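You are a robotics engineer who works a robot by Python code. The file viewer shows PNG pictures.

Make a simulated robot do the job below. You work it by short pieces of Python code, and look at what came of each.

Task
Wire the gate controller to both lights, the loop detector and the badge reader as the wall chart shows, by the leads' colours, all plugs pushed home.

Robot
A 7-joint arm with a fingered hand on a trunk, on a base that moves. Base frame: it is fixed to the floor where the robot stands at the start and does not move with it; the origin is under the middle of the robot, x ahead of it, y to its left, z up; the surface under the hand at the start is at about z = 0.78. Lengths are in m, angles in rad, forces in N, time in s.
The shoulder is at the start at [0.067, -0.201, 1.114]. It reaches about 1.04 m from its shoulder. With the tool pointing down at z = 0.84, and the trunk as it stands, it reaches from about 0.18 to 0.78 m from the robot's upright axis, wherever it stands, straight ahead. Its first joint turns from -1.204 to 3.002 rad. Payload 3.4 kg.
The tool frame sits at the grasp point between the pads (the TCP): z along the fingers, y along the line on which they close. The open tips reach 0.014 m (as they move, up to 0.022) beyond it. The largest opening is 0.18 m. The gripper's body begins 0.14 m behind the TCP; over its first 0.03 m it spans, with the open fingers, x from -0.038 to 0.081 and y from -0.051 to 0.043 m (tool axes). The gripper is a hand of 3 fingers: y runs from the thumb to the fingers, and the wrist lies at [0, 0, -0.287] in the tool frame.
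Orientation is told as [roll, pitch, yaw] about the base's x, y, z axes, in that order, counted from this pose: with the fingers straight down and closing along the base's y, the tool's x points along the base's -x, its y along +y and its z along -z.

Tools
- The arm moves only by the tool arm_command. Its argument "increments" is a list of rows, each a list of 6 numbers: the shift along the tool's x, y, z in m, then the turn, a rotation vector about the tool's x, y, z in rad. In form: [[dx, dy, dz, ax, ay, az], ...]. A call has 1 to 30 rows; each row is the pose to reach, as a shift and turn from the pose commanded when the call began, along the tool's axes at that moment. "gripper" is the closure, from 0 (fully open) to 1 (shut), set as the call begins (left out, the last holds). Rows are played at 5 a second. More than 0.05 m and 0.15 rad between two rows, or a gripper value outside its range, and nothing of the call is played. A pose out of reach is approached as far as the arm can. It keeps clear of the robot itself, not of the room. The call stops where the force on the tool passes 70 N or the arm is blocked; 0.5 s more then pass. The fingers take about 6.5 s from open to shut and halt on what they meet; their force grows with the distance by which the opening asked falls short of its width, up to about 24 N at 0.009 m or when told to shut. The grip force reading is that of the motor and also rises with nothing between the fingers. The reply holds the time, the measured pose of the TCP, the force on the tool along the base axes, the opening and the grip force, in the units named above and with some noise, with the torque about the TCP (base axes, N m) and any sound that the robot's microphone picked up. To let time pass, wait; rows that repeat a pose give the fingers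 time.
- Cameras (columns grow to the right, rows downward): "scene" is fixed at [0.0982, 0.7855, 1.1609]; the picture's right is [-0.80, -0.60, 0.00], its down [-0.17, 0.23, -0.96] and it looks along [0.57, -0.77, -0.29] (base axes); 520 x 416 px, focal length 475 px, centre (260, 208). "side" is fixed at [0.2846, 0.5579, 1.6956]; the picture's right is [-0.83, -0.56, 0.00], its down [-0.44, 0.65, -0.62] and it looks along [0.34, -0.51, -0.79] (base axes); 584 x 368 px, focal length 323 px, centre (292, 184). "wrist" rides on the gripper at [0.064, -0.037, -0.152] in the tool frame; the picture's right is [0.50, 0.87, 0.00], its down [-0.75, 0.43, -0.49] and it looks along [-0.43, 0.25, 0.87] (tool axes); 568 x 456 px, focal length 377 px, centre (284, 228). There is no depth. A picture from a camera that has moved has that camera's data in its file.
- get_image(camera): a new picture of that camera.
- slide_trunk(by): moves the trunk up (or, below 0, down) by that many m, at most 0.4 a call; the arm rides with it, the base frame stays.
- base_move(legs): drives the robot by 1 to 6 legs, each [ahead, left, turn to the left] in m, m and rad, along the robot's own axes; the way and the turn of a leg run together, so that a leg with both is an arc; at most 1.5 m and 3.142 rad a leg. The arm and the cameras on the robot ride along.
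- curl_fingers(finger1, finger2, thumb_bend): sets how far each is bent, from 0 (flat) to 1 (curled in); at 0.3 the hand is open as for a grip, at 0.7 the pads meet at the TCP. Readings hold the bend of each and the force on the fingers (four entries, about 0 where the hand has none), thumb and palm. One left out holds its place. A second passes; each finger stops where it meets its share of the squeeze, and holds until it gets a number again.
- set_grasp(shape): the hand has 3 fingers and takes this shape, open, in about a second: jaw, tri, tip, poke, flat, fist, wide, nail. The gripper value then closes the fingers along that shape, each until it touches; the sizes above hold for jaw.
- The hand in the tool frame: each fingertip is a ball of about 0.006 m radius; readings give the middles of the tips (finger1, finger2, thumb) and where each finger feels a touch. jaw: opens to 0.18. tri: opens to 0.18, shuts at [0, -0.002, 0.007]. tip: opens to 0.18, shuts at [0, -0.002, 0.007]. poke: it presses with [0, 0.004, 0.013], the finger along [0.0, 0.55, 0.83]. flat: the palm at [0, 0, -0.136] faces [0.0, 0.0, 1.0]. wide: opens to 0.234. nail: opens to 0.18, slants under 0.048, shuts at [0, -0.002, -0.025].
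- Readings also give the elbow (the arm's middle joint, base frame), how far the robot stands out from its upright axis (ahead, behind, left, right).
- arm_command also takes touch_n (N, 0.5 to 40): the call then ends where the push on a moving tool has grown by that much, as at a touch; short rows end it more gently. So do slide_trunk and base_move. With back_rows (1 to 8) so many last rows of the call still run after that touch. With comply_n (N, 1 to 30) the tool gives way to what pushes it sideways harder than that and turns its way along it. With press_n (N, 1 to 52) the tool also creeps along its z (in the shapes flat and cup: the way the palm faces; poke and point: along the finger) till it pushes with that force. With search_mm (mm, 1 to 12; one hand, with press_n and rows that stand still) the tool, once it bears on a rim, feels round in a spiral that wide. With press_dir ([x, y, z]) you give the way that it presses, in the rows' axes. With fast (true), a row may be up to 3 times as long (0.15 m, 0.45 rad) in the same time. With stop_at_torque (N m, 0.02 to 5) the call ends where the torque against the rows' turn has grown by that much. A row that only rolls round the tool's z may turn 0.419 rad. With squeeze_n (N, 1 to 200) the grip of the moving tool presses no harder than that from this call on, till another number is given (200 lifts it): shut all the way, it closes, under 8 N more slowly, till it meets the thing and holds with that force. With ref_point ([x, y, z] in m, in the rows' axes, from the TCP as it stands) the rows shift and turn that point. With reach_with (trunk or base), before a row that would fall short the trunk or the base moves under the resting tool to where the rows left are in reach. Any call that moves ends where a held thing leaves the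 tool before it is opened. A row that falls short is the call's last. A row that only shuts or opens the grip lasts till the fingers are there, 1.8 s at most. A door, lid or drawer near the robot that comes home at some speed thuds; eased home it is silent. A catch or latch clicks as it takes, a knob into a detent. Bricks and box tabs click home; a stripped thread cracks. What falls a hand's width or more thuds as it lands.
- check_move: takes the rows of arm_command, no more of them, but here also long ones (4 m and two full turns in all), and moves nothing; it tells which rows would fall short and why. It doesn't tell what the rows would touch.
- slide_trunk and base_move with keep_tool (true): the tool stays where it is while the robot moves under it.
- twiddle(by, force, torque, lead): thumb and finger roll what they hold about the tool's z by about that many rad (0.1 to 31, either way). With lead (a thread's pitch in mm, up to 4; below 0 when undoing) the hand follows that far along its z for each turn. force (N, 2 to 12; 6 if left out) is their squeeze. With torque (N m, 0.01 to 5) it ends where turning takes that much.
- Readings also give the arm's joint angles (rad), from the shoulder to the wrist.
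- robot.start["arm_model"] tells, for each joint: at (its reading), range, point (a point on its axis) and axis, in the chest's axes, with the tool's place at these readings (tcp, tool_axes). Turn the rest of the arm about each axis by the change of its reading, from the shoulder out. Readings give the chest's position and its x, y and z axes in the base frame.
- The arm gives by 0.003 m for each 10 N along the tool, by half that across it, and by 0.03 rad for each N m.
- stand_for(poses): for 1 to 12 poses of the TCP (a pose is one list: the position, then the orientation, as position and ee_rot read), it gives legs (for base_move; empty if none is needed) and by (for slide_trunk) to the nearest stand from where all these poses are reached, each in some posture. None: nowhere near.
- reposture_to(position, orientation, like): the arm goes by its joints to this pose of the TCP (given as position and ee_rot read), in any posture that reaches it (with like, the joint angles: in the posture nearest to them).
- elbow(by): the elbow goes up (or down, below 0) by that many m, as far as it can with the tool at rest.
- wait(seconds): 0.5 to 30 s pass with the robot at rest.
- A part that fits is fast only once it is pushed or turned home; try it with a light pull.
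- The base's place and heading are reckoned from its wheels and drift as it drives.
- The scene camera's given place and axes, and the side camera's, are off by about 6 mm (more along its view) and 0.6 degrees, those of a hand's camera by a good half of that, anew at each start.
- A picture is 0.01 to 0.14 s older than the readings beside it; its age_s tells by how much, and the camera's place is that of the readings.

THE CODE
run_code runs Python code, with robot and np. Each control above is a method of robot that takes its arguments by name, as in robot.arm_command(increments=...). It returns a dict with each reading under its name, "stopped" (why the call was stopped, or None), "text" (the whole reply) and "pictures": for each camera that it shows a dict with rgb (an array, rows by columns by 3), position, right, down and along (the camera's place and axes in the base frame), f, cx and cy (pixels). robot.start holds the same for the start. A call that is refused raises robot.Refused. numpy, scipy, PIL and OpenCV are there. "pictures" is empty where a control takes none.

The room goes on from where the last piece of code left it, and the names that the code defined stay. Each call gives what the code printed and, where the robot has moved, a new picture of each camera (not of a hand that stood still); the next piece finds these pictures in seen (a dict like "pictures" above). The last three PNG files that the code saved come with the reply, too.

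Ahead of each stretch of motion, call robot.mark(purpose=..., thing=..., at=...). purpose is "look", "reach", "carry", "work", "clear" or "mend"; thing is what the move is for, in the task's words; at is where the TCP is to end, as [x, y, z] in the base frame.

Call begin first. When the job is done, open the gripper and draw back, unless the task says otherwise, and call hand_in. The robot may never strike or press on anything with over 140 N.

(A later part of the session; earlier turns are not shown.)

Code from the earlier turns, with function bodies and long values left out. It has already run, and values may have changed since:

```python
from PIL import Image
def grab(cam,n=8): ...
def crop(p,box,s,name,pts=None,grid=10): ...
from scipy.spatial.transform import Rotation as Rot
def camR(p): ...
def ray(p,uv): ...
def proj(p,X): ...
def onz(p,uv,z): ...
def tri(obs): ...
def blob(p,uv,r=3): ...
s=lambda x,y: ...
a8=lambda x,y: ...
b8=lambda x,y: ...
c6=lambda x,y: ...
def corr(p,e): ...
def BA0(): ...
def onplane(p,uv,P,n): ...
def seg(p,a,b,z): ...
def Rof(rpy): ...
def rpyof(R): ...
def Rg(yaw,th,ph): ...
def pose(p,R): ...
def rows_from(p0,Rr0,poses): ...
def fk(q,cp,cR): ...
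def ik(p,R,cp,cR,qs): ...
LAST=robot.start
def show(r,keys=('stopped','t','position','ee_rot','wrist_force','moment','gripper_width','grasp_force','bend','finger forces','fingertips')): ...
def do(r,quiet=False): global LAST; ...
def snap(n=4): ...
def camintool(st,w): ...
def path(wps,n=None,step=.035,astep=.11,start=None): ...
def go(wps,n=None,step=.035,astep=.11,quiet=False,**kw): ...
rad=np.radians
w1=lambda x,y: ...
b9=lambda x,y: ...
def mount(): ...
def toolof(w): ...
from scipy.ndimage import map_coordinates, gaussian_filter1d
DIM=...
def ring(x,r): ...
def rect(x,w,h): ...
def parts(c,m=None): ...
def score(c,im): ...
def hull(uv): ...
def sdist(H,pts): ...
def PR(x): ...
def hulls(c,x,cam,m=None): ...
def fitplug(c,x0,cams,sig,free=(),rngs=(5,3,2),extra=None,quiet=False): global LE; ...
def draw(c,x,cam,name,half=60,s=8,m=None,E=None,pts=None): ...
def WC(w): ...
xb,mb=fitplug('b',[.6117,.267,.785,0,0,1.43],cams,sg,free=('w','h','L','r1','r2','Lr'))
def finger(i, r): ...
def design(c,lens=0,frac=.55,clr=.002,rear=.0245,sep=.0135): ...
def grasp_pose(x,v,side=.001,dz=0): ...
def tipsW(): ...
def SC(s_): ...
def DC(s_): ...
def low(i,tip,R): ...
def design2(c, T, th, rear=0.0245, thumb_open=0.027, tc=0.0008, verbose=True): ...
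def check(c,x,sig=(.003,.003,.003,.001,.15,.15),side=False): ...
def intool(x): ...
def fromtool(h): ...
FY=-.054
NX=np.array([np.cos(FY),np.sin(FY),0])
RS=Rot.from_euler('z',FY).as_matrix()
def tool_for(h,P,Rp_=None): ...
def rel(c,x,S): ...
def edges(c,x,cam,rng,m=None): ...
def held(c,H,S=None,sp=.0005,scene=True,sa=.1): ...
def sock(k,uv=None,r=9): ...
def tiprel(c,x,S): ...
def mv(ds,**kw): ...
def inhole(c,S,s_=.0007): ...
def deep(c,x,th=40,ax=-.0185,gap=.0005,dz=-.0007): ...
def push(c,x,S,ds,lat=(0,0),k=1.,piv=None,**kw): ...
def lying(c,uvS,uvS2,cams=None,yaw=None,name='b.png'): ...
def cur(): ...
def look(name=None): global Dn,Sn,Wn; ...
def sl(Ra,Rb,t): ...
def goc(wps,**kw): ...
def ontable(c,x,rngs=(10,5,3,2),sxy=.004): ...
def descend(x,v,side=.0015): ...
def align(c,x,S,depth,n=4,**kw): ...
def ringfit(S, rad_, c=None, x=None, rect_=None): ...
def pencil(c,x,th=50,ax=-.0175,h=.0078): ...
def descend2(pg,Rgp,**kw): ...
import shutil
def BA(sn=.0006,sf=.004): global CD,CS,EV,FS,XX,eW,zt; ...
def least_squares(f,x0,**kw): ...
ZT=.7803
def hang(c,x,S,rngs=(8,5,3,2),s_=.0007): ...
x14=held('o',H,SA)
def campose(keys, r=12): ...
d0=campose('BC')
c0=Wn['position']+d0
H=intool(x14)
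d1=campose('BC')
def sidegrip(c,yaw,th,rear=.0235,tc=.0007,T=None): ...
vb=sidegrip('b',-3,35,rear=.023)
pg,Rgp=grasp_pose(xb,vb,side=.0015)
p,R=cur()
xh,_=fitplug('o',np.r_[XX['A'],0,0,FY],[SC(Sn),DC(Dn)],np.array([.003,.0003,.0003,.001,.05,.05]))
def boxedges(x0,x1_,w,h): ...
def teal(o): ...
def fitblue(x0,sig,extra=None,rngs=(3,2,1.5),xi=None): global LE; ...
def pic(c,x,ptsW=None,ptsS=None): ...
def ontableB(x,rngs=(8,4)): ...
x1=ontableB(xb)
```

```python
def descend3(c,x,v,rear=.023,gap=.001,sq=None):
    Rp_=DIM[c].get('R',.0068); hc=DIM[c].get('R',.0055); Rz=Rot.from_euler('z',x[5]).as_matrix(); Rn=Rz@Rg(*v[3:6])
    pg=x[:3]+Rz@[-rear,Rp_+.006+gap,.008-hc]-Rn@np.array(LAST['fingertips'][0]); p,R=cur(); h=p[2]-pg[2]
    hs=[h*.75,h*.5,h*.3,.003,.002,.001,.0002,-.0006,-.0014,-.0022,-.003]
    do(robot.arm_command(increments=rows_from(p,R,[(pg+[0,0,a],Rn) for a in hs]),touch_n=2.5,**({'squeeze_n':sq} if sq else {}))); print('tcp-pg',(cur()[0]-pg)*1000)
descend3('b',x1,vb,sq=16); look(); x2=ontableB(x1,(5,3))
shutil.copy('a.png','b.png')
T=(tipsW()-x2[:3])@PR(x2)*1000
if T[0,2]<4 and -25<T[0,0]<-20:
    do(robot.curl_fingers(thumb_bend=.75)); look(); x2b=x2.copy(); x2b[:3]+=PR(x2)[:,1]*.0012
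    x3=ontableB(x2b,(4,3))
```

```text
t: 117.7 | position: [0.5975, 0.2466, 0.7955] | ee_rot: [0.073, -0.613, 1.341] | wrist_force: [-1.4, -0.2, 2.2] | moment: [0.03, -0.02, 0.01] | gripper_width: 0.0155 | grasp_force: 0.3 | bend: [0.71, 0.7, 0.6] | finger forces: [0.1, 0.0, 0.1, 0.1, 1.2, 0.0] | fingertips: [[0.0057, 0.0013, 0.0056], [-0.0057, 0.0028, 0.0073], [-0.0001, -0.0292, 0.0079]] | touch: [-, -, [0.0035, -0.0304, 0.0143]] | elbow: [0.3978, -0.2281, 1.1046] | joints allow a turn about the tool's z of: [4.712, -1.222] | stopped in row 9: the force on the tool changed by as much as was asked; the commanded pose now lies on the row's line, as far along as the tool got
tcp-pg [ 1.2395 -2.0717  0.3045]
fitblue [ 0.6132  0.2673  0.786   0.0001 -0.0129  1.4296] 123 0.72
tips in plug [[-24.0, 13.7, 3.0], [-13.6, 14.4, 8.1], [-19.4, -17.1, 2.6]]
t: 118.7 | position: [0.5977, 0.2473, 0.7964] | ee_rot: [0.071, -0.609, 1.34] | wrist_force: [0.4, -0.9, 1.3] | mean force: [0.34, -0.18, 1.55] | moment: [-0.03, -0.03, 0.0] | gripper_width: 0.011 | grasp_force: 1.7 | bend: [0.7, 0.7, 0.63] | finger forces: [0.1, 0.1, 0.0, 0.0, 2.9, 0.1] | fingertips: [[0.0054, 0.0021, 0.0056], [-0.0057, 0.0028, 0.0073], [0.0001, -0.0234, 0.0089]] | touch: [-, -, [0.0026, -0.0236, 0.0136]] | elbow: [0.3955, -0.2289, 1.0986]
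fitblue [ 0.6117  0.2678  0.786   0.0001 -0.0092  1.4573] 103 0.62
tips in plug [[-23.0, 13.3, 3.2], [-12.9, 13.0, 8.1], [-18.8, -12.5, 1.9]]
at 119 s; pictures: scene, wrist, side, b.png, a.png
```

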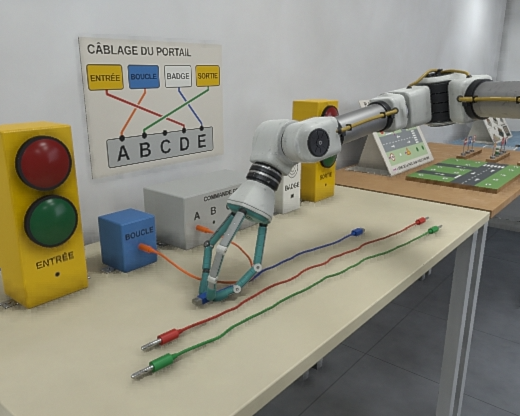

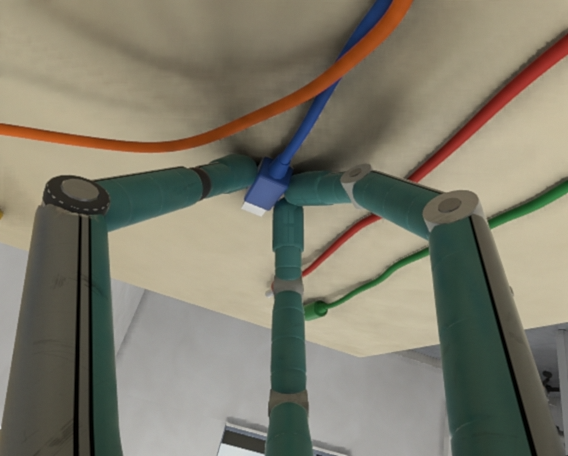

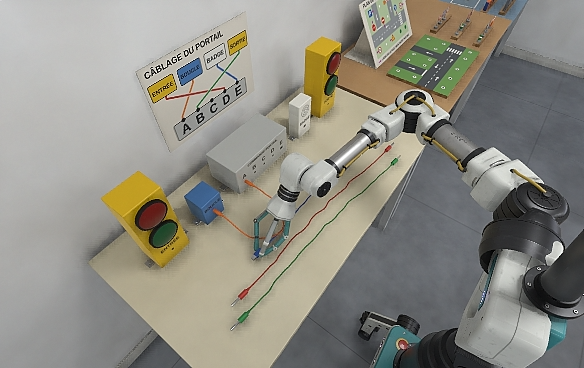

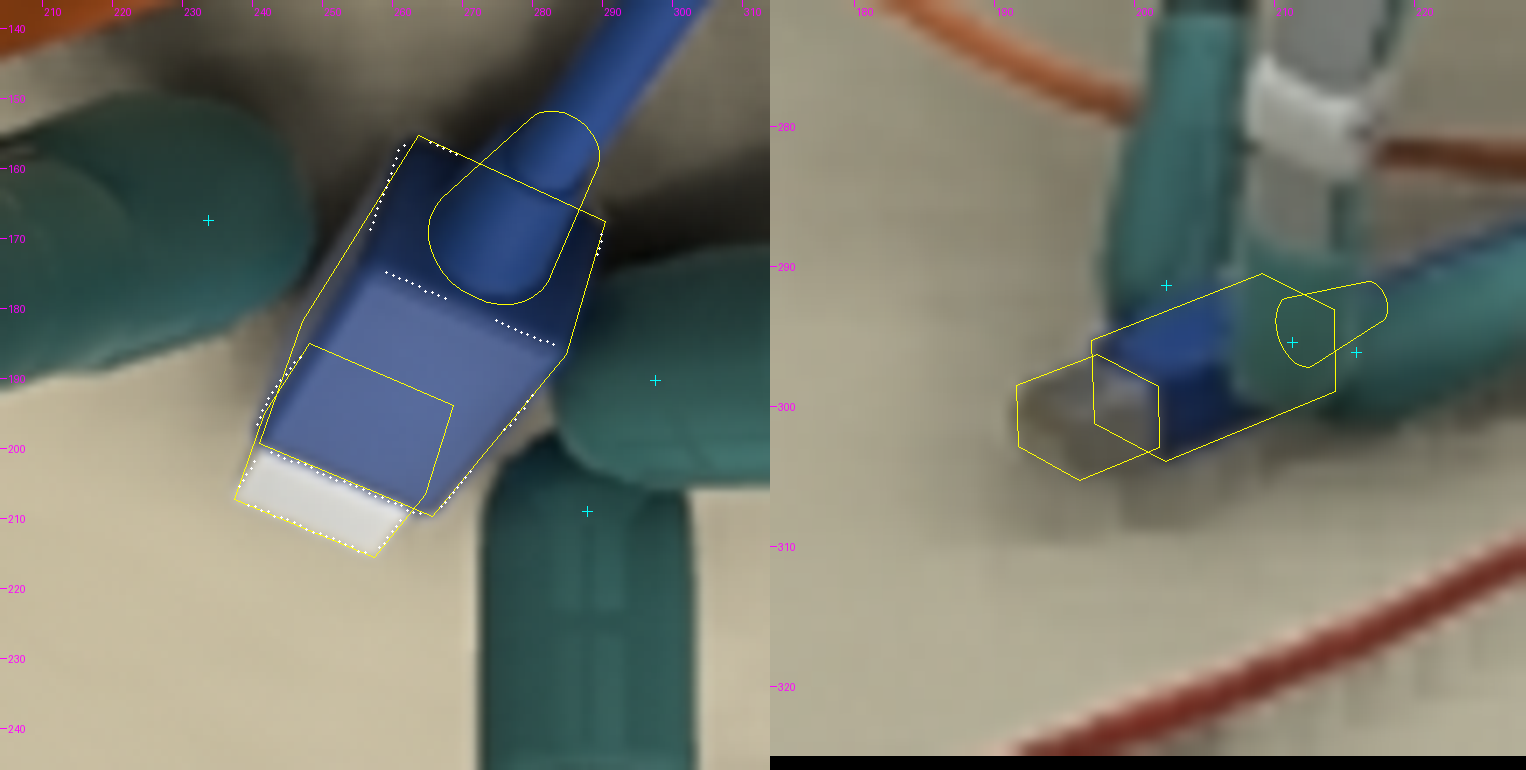

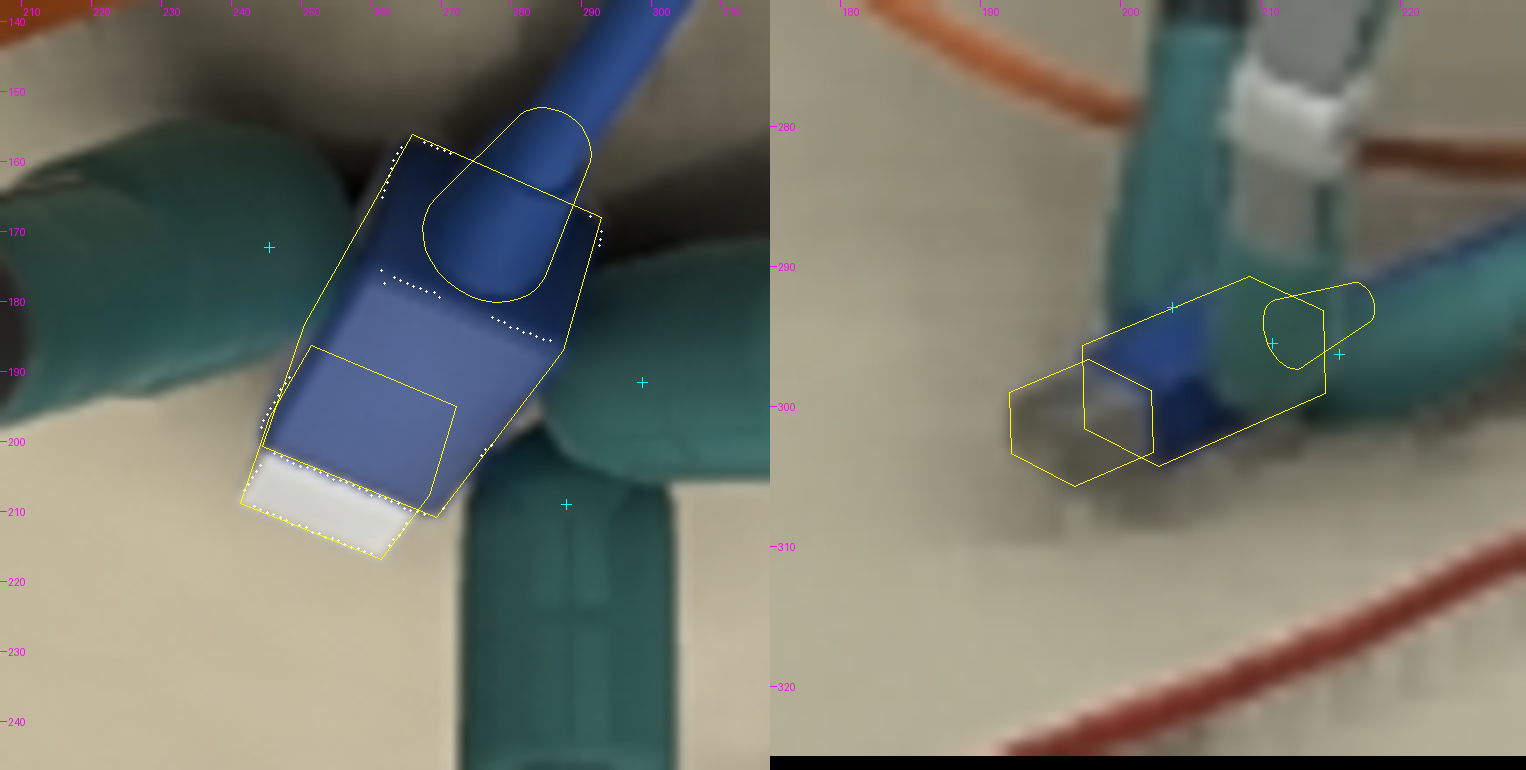

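```python
do(robot.curl_fingers(finger1=.713,finger2=.718,thumb_bend=.76)); look()
def heldB(H,S=None,sp=.0005,sa=.1,rngs=(4,3),xi=None):
    x0=fromtool(H); g0=x0[:3]-PR(x0)[:,0]*.02; sg_=np.array([.01,.01,.01,sa,sa,sa]); ex_=lambda y:np.tile((y[:3]-PR(y)[:,0]*.02-g0)/sp/2,4)
    if xi is None: xi,_=fitplug('b',x0,[WC(Wn)],sg_*[1,1,1,.3,.5,.5],extra=ex_,rngs=rngs,quiet=True)
    x=fitblue(x0,sg_,extra=ex_,xi=xi,rngs=(4,3,2,1.5)); pic('b',x,None if S is None else [S],None if S is None else [S]); h=intool(x); print('in tool',h[0],h[1][:,0])
    if S is not None: rel('b',x,S)
    return x
x4=heldB(intool(x3),sp=.0015)
```

```text
t: 120.0 | position: [0.5972, 0.2477, 0.7962] | ee_rot: [0.072, -0.609, 1.341] | wrist_force: [-0.8, -0.5, 1.0] | mean force: [0.09, -0.01, 1.28] | moment: [-0.04, -0.04, 0.0] | gripper_width: 0.0083 | grasp_force: 12.6 | bend: [0.71, 0.7, 0.64] | finger forces: [7.3, 6.7, 0.0, 0.1, 10.8, 0.1] | fingertips: [[0.0041, 0.0013, 0.0046], [-0.0055, 0.0007, 0.0062], [-0.0003, -0.0216, 0.0073]] | touch: [[0.0018, -0.0019, 0.0063], [-0.004, -0.0015, 0.0067], [-0.0003, -0.0195, 0.0075]] | elbow: [0.3955, -0.2289, 1.0986]
fitblue [ 0.6116  0.2683  0.7863  0.0463 -0.0142  1.4368] 94 0.48
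tips in plug [[-23.0, 12.5, 3.7], [-14.2, 11.4, 7.8], [-19.1, -10.6, 3.7]]
in tool [-0.0134 -0.01    0.0209] [-0.8246  0.0554  0.563 ]
at 120 s; pictures: scene, wrist, side, a.png
```

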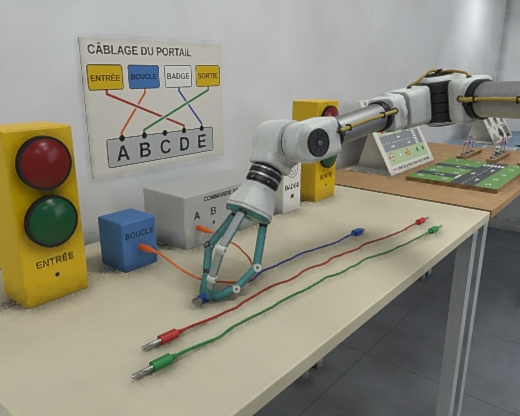

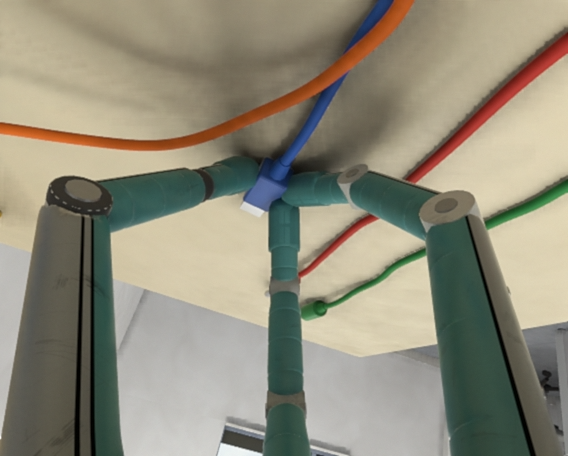

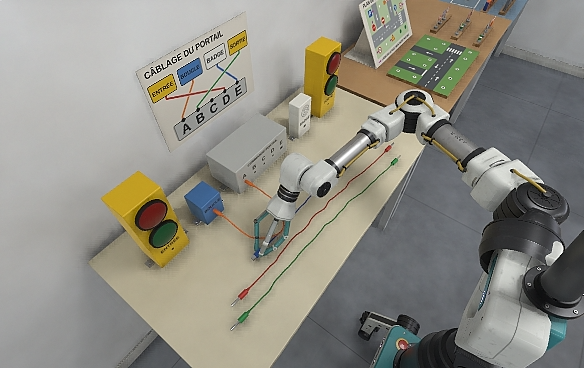

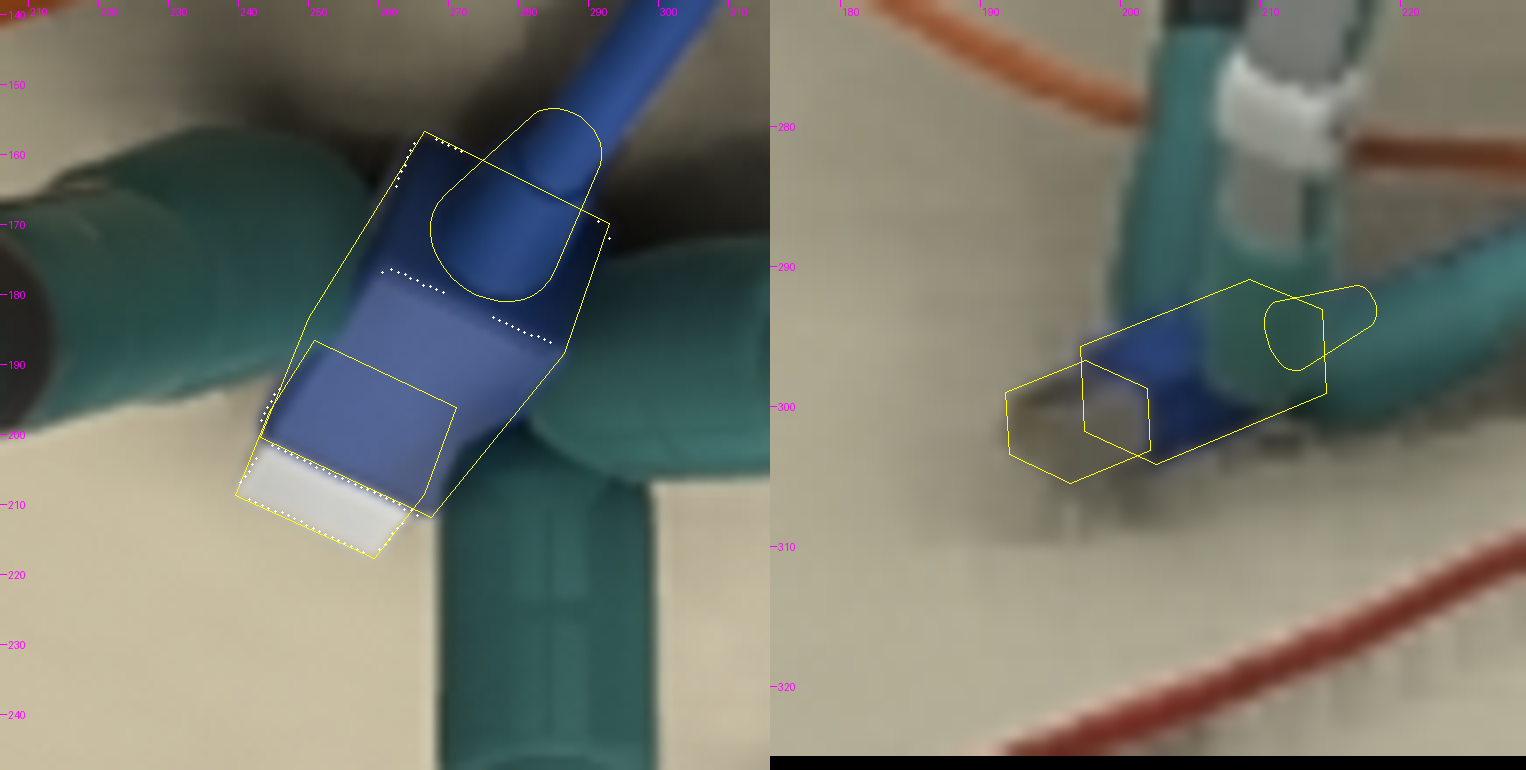

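```python
print(DIM)
look()
Image.fromarray(Wn['rgb']).resize((1136,912),Image.BICUBIC).save('a.png');Image.fromarray(Sn['rgb']).resize((1040,832),Image.BICUBIC).save('b.png');Image.fromarray(Dn['rgb']).resize((1168,736),Image.BICUBIC).save('c.png')
```

```text
{'o': {'R': 0.0059, 'L': 0.0268, 'r1': 0.0044, 'r2': 0.0026, 'Lr': 0.012, 'pr': 0.00275, 'pl': 0.009}, 'r': {'R': 0.0072, 'L': 0.0268, 'r1': 0.0044, 'r2': 0.0026, 'Lr': 0.012, 'pr': 0.0032, 'pl': 0.03}, 'b': {'w': 0.00685, 'h': 0.0055, 'L': 0.0263, 'r1': 0.0044, 'r2': 0.0026, 'Lr': 0.012, 'pw': 0.00585, 'ph': 0.004, 'pl': 0.012}, 'g': {'R': 0.0072, 'L': 0.0268, 'r1': 0.0044, 'r2': 0.0026, 'Lr': 0.012, 'pr': 0.0032, 'pl': 0.03}}
at 120 s; pictures: a.png, b.png, c.png
```

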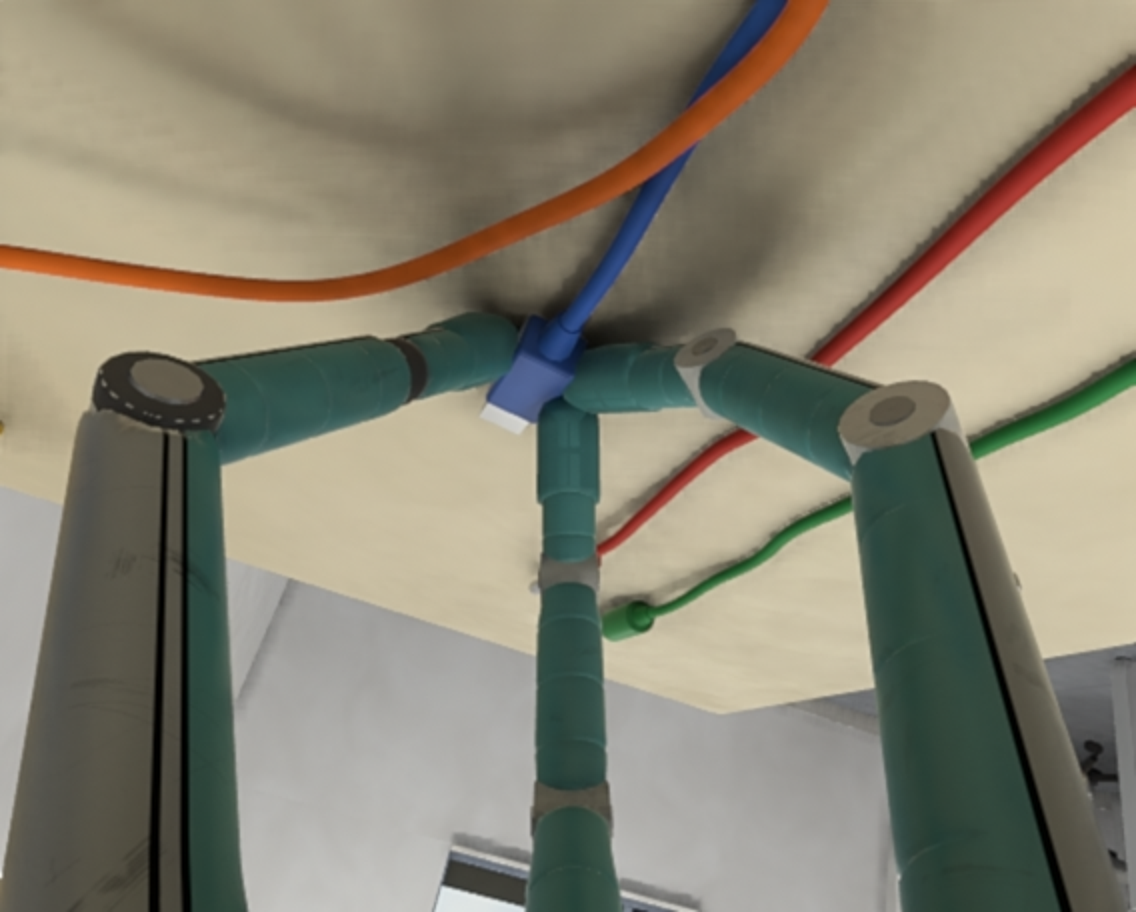

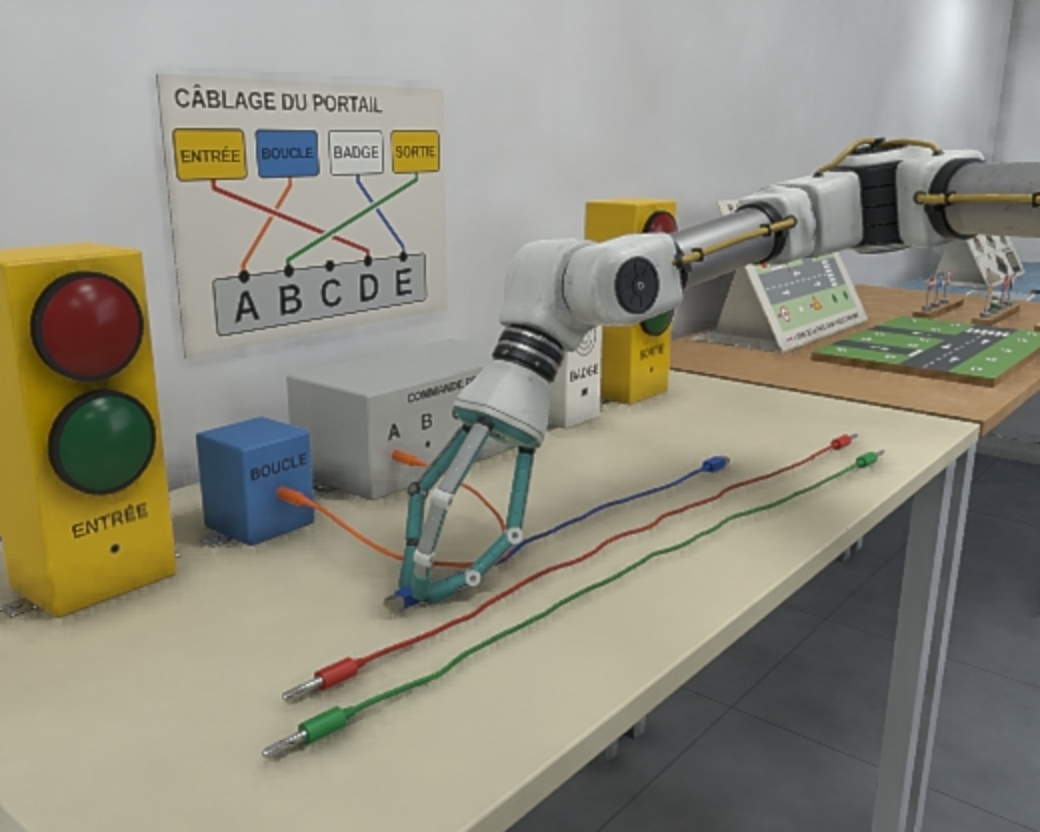

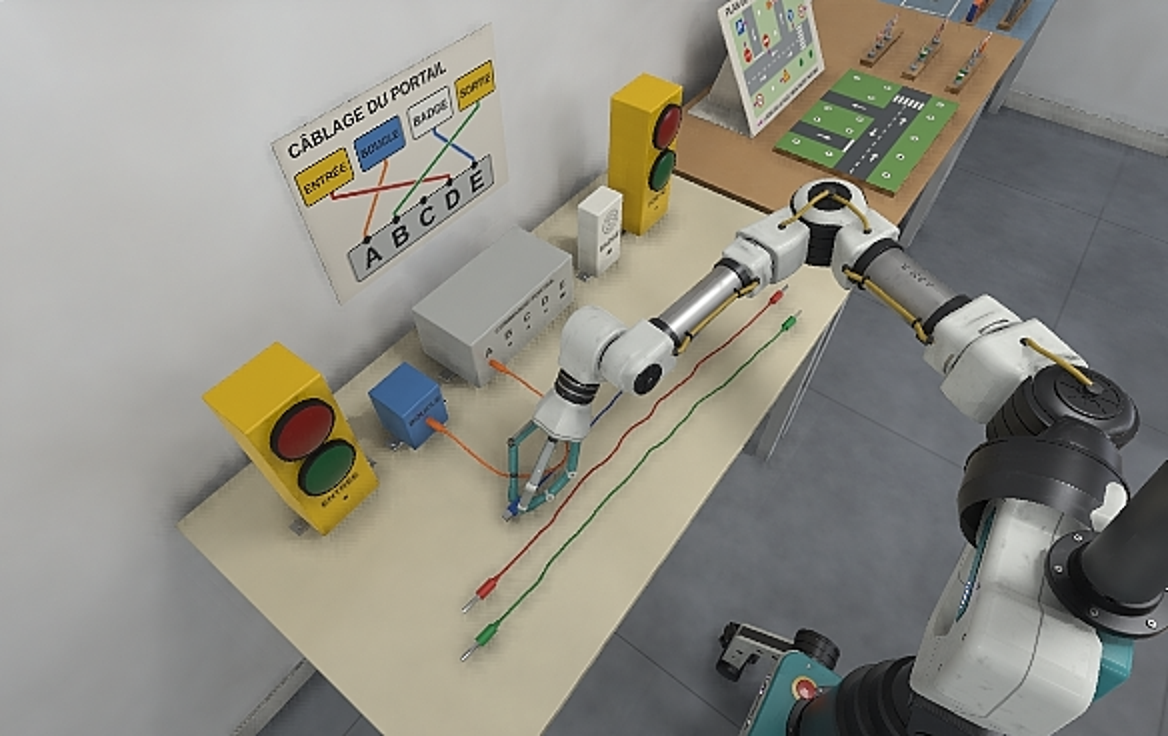

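```python
H=intool(x4); p,R=cur(); pE,RE=tool_for(H,XX['E']-NX*.027); print(p,pE)
robot.mark(purpose="carry",thing="blue lead's plug to socket E of the gate controller",at=[float(a) for a in pE])
goc([(p+[0,0,.006],R),(p+[-.006,-.002,.018],R),(p+[-.035,-.012,.03],sl(R,RE,.03)),(p+[-.065,-.04,.045],sl(R,RE,.1)),(np.array([.525,.14,.86]),sl(R,RE,.25))],n=10)
look(); x=heldB(H)
Image.fromarray(Sn['rgb']).resize((1040,832),Image.BICUBIC).save('b.png')
```

```text
[0.5981 0.2475 0.7963] [ 0.7383 -0.1068  0.8345]
t: 122.4 | position: [0.5239, 0.1402, 0.8596] | ee_rot: [0.068, -0.604, 0.977] | wrist_force: [0.4, -0.3, 0.4] | moment: [0.01, 0.0, 0.03] | gripper_width: 0.0083 | grasp_force: 11.7 | bend: [0.71, 0.71, 0.63] | finger forces: [7.0, 6.6, 0.1, 0.0, 9.6, 0.0] | fingertips: [[0.0038, -0.0006, 0.0058], [-0.0055, 0.0007, 0.0062], [-0.0003, -0.0216, 0.0073]] | touch: [[0.002, -0.0031, 0.0064], [-0.0038, -0.0021, 0.0071], [-0.0004, -0.019, 0.0077]] | elbow: [0.2973, -0.3369, 1.1242] | joints allow a turn about the tool's z of: [4.189, -1.92]
fitblue [ 0.545   0.1542  0.8496  0.0398 -0.0357  1.0641] 103 0.53
tips in plug [[-21.9, 11.0, 3.1], [-13.8, 11.8, 7.8], [-18.7, -10.2, 3.7]]
in tool [-0.0135 -0.0105  0.0204] [-0.8394  0.051   0.5411]
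at 122 s; pictures: scene, wrist, side, a.png, b.png
```

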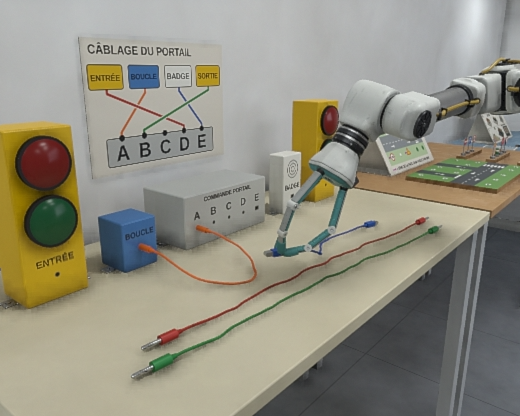

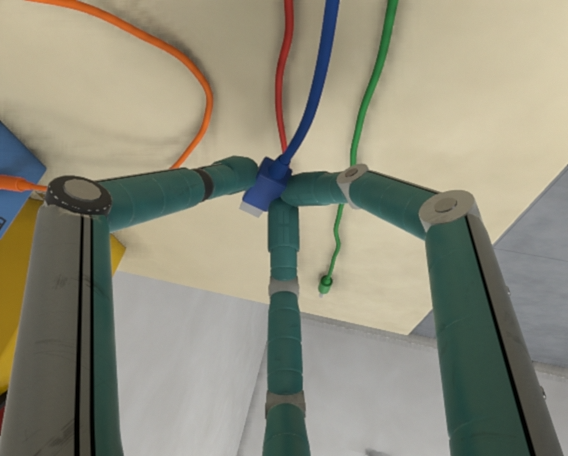

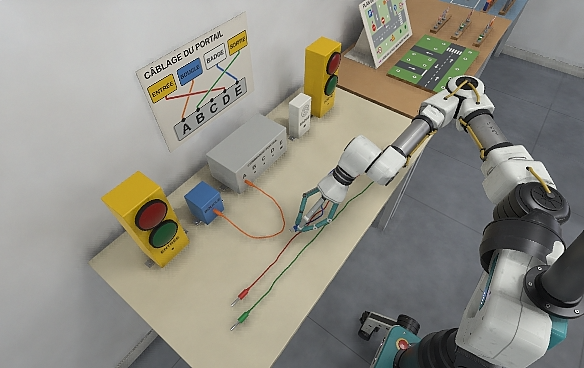

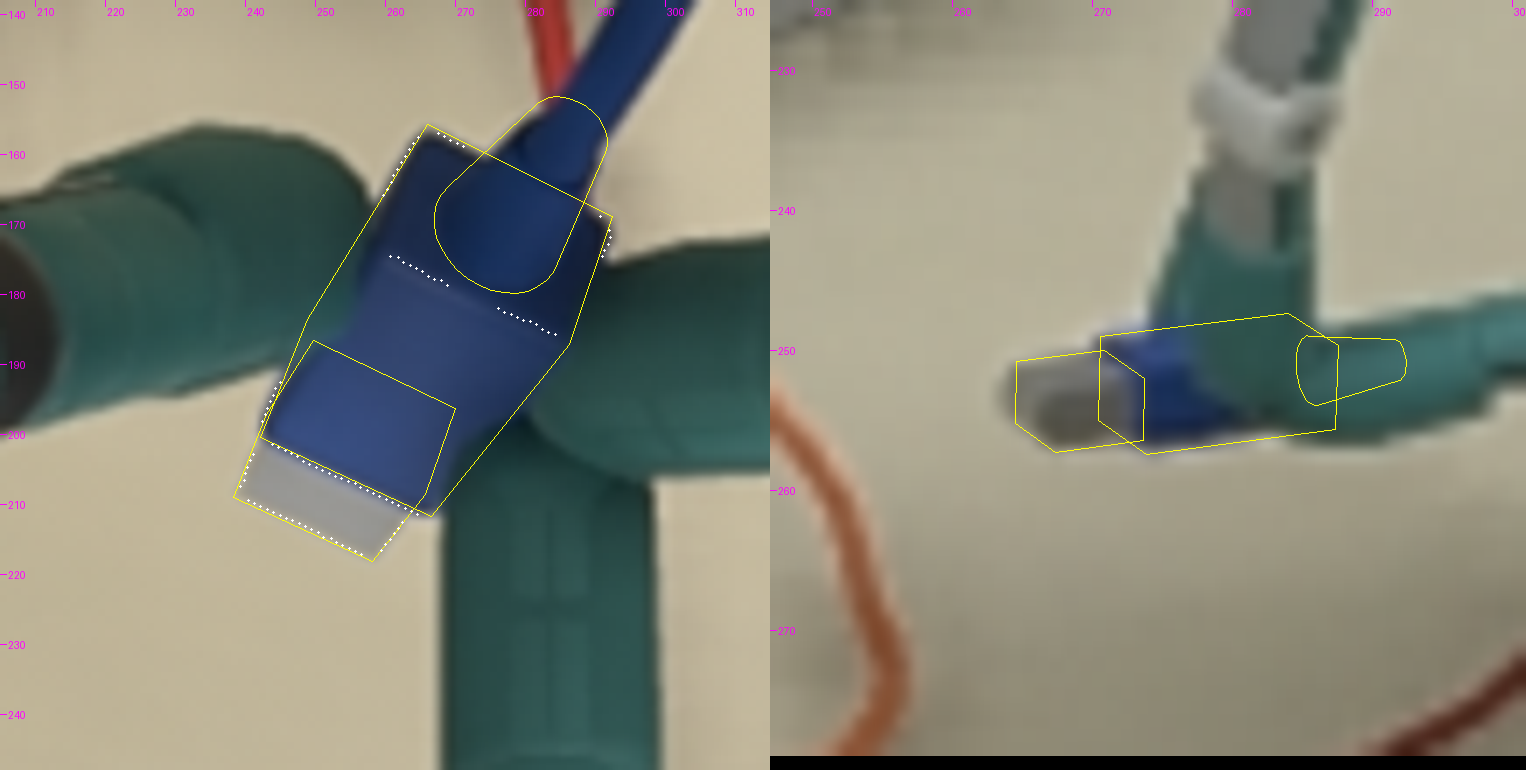

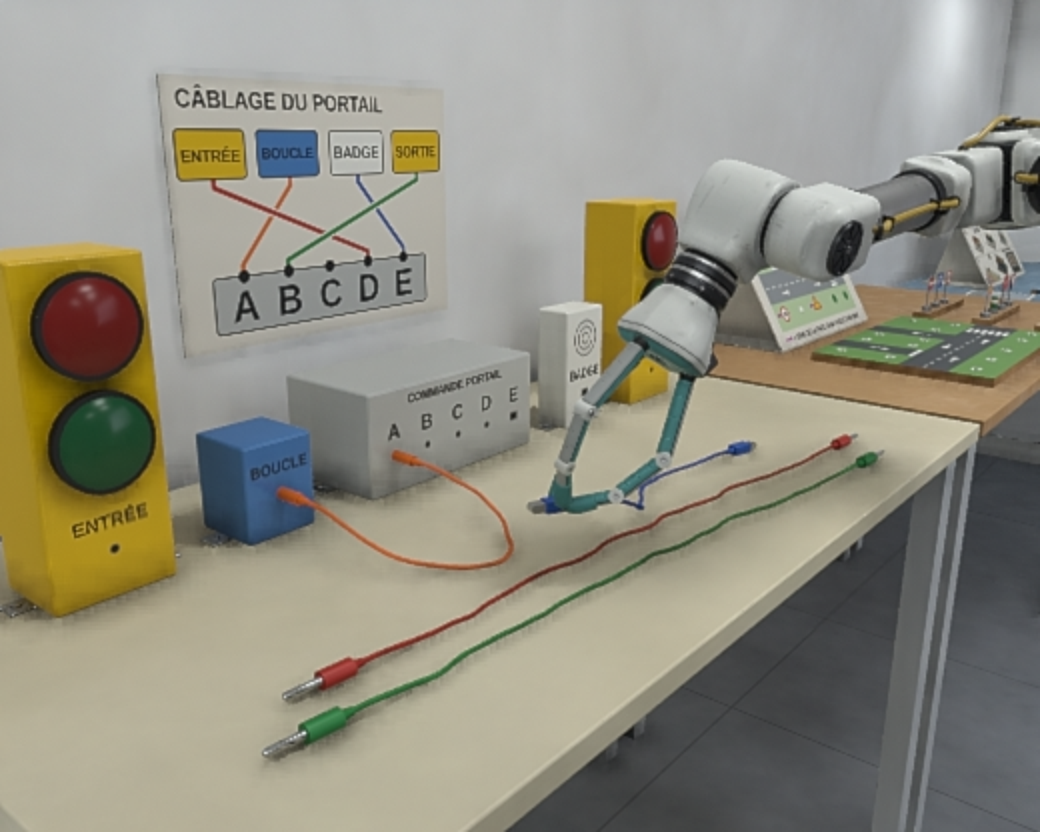

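```python
H=intool(x); p,R=cur(); pE,RE=tool_for(H,XX['E']-NX*.027)
goc([(np.array([.56,.05,.865]),sl(R,RE,.4)),(np.array([.63,-.04,.858]),sl(R,RE,.75)),(pE-NX*.035+[0,.008,.006],sl(R,RE,.97)),(pE,RE)],n=15)
look(); S,uv=sock('E',r=19); x=heldB(H,S)
crop(Wn,(160,130,340,300),5,'b.png',pts=[uv])
```

```text
t: 125.9 | position: [0.7381, -0.1069, 0.8353] | ee_rot: [0.008, -0.574, -0.111] | wrist_force: [-0.1, 1.0, 0.0] | moment: [-0.02, 0.0, 0.01] | gripper_width: 0.0083 | grasp_force: 11.5 | bend: [0.71, 0.71, 0.63] | finger forces: [7.2, 6.6, 0.1, 0.0, 9.8, 0.1] | fingertips: [[0.0038, -0.0006, 0.0058], [-0.0061, -0.0001, 0.006], [0.0001, -0.0242, 0.0076]] | touch: [[0.0016, -0.0032, 0.0061], [-0.0044, -0.0019, 0.0068], [-0.0006, -0.0192, 0.0081]] | elbow: [0.3033, -0.3317, 1.1137] | joints allow a turn about the tool's z of: [3.491, -2.967]
E pred [244.0315 219.4685] seen [247.4874 215.0218] [ 0.787  -0.1196  0.821 ] d [ 0.    0.92 -3.65]
fitblue [ 0.7592 -0.1199  0.8257  0.0099 -0.0262 -0.0556] 101 0.5
tips in plug [[-21.9, 11.1, 3.0], [-13.4, 11.2, 8.0], [-19.1, -12.7, 3.5]]
in tool [-0.0138 -0.0106  0.0201] [-0.8528  0.0519  0.5197]
tip rel socket mm [-15.77  -1.8    4.93] front [-27.77  -1.78   4.61] roll,pitch,yaw err deg [ 0.6 -1.5 -0.1]
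at 126 s; pictures: scene, wrist, side, a.png, b.png
```

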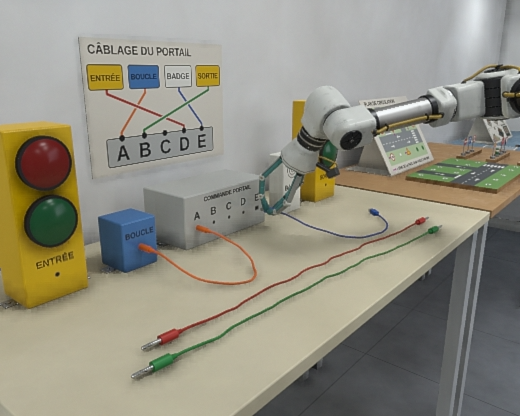

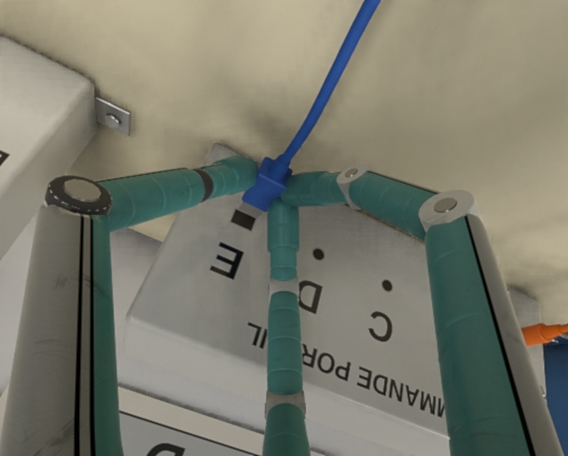

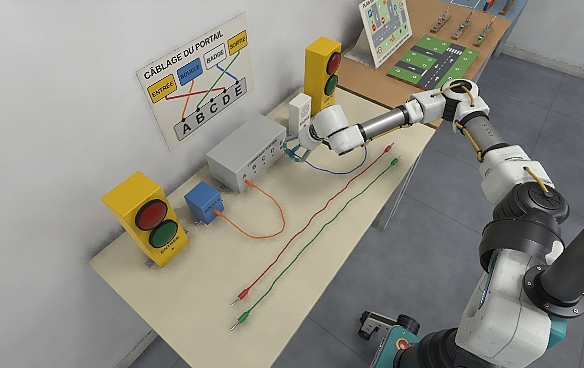

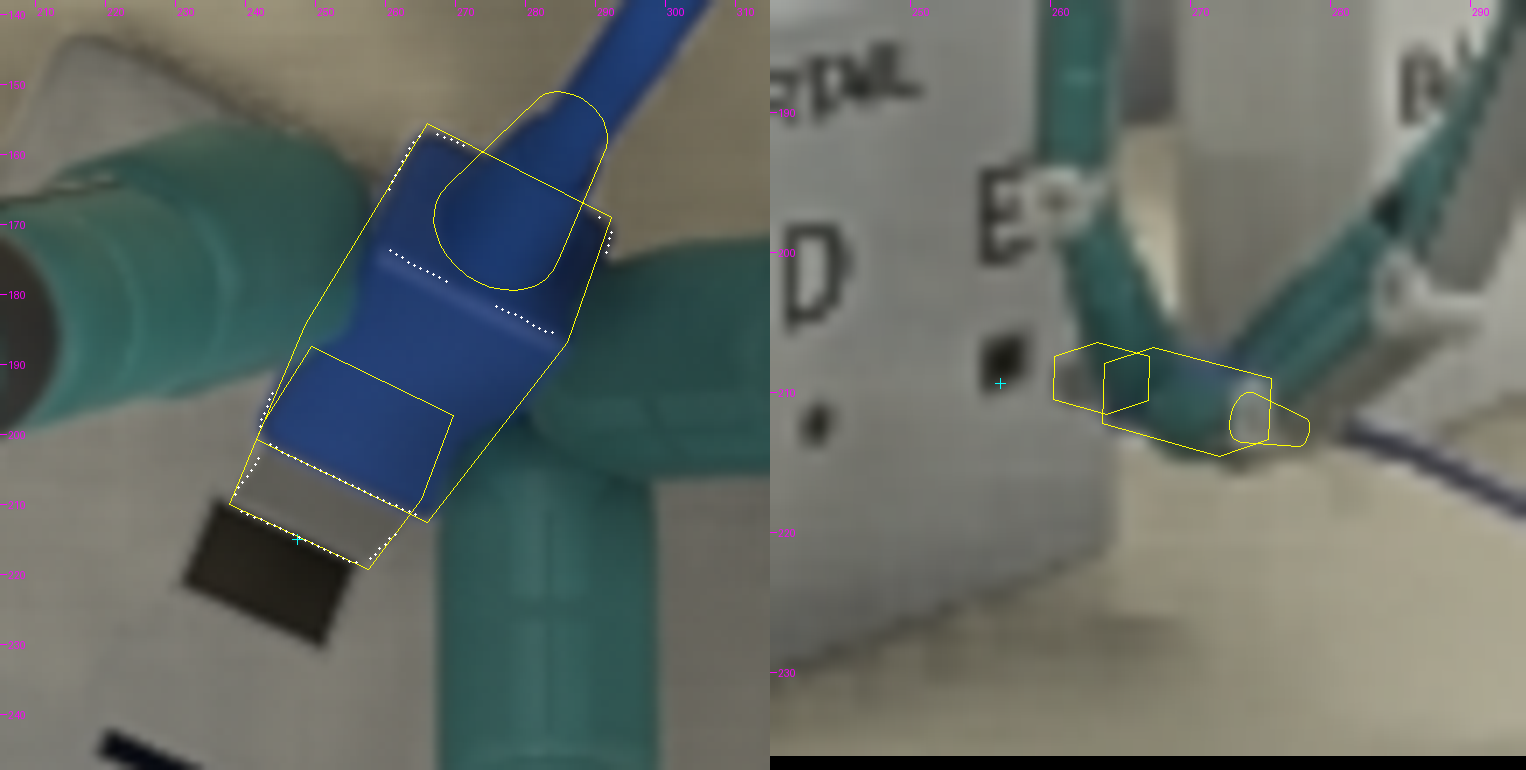

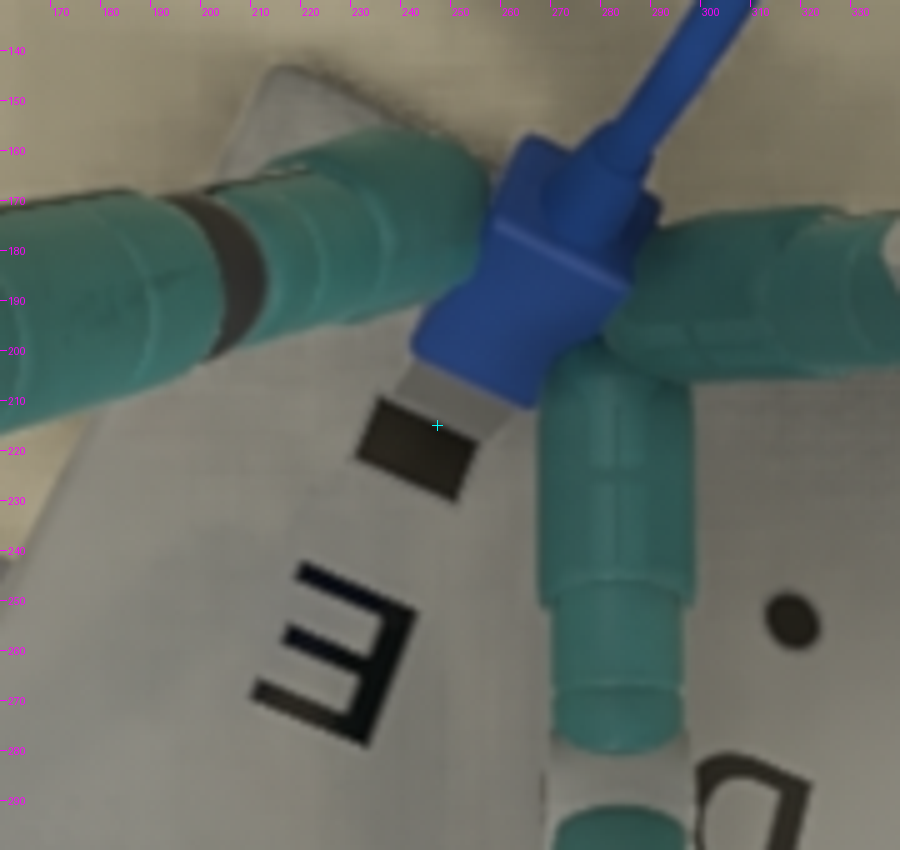

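```python
w=WC(Wn)
for uv in [(231.2,221.2),(251.3,230.3),(235.8,209.2)]:
    print(((onplane(w,np.array(uv),XX['E'],NX)-XX['E'])@RS*1000).round(2))
d=campose('CD')
S=ringfit(XX['E'],0,'b',x,rect_=(.0063,.0044)); print((S-XX['E'])@RS*1000)
sock('C',r=11);sock('D',r=11)
print(np.degrees(np.arcsin(intool(x)[1][2,0])))
```

```text
[ 0.   -6.42  4.5 ]
[-0.    6.18  4.47]
[-0.   -6.62 -3.9 ]
cam shift mm [-0.1   0.28 -0.28]
ring n 29 rms 0.09338086938070951 mean -0.049566101691353746 [ 0.7869 -0.1207  0.8251]
[-0.     -0.2117  0.3984]
C pred [387.7236 285.3718] seen [387.2035 285.6397] [ 0.7922 -0.0213  0.825 ] d [-0.   -0.34  0.33]
D pred [319.0772 253.9367] seen [318.4818 254.2067] [ 0.7896 -0.071   0.825 ] d [-0.   -0.33  0.34]
31.310946160797698
at 126 s; pictures: none, as the robot has not moved
```

```python
S=XX['E']+RS@np.array([0,-.0002,.0003])
robot.mark(purpose="work",thing="push the blue plug into socket E",at=[float(a) for a in tool_for(intool(x),S)[0]])
H=intool(x); align('b',x,S,-.003,n=3)
look(); d=campose('CD'); S=XX['E']-d; x=heldB(H,S)
crop(Wn,(200,150,320,260),7,'b.png',pts=[proj(WC(Wn),S+RS@np.array([0,a*.0063,.0043])) for a in(-1,1)])
```

```text
t: 127.0 | position: [0.7516, -0.1063, 0.8357] | ee_rot: [-0.001, -0.548, -0.107] | wrist_force: [0.3, -0.3, 0.5] | moment: [0.0, 0.02, 0.02] | gripper_width: 0.0083 | grasp_force: 11.9 | bend: [0.71, 0.71, 0.63] | finger forces: [7.1, 6.6, 0.0, 0.1, 9.7, 0.1] | fingertips: [[0.0038, -0.0006, 0.0058], [-0.0061, -0.0001, 0.006], [0.0001, -0.0242, 0.0076]] | touch: [[0.0028, -0.0029, 0.0064], [-0.004, -0.002, 0.0065], [-0.0002, -0.0198, 0.0081]] | elbow: [0.3146, -0.3209, 1.1163] | joints allow a turn about the tool's z of: [4.887, -2.793]
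cam shift mm [-0.27  1.41 -0.41]
fitblue [ 0.7722 -0.1197  0.8254  0.0002  0.0102 -0.0602] 95 0.47
tips in plug [[-22.0, 11.1, 3.0], [-13.4, 11.2, 8.1], [-19.0, -12.7, 3.5]]
in tool [-0.0136 -0.0107  0.0203] [-0.8468  0.0475  0.5297]
tip rel socket mm [-3.    1.34  0.21] front [-15.     1.42   0.33] roll,pitch,yaw err deg [ 0.   0.6 -0.4]
at 127 s; pictures: scene, wrist, side, a.png, b.png
```

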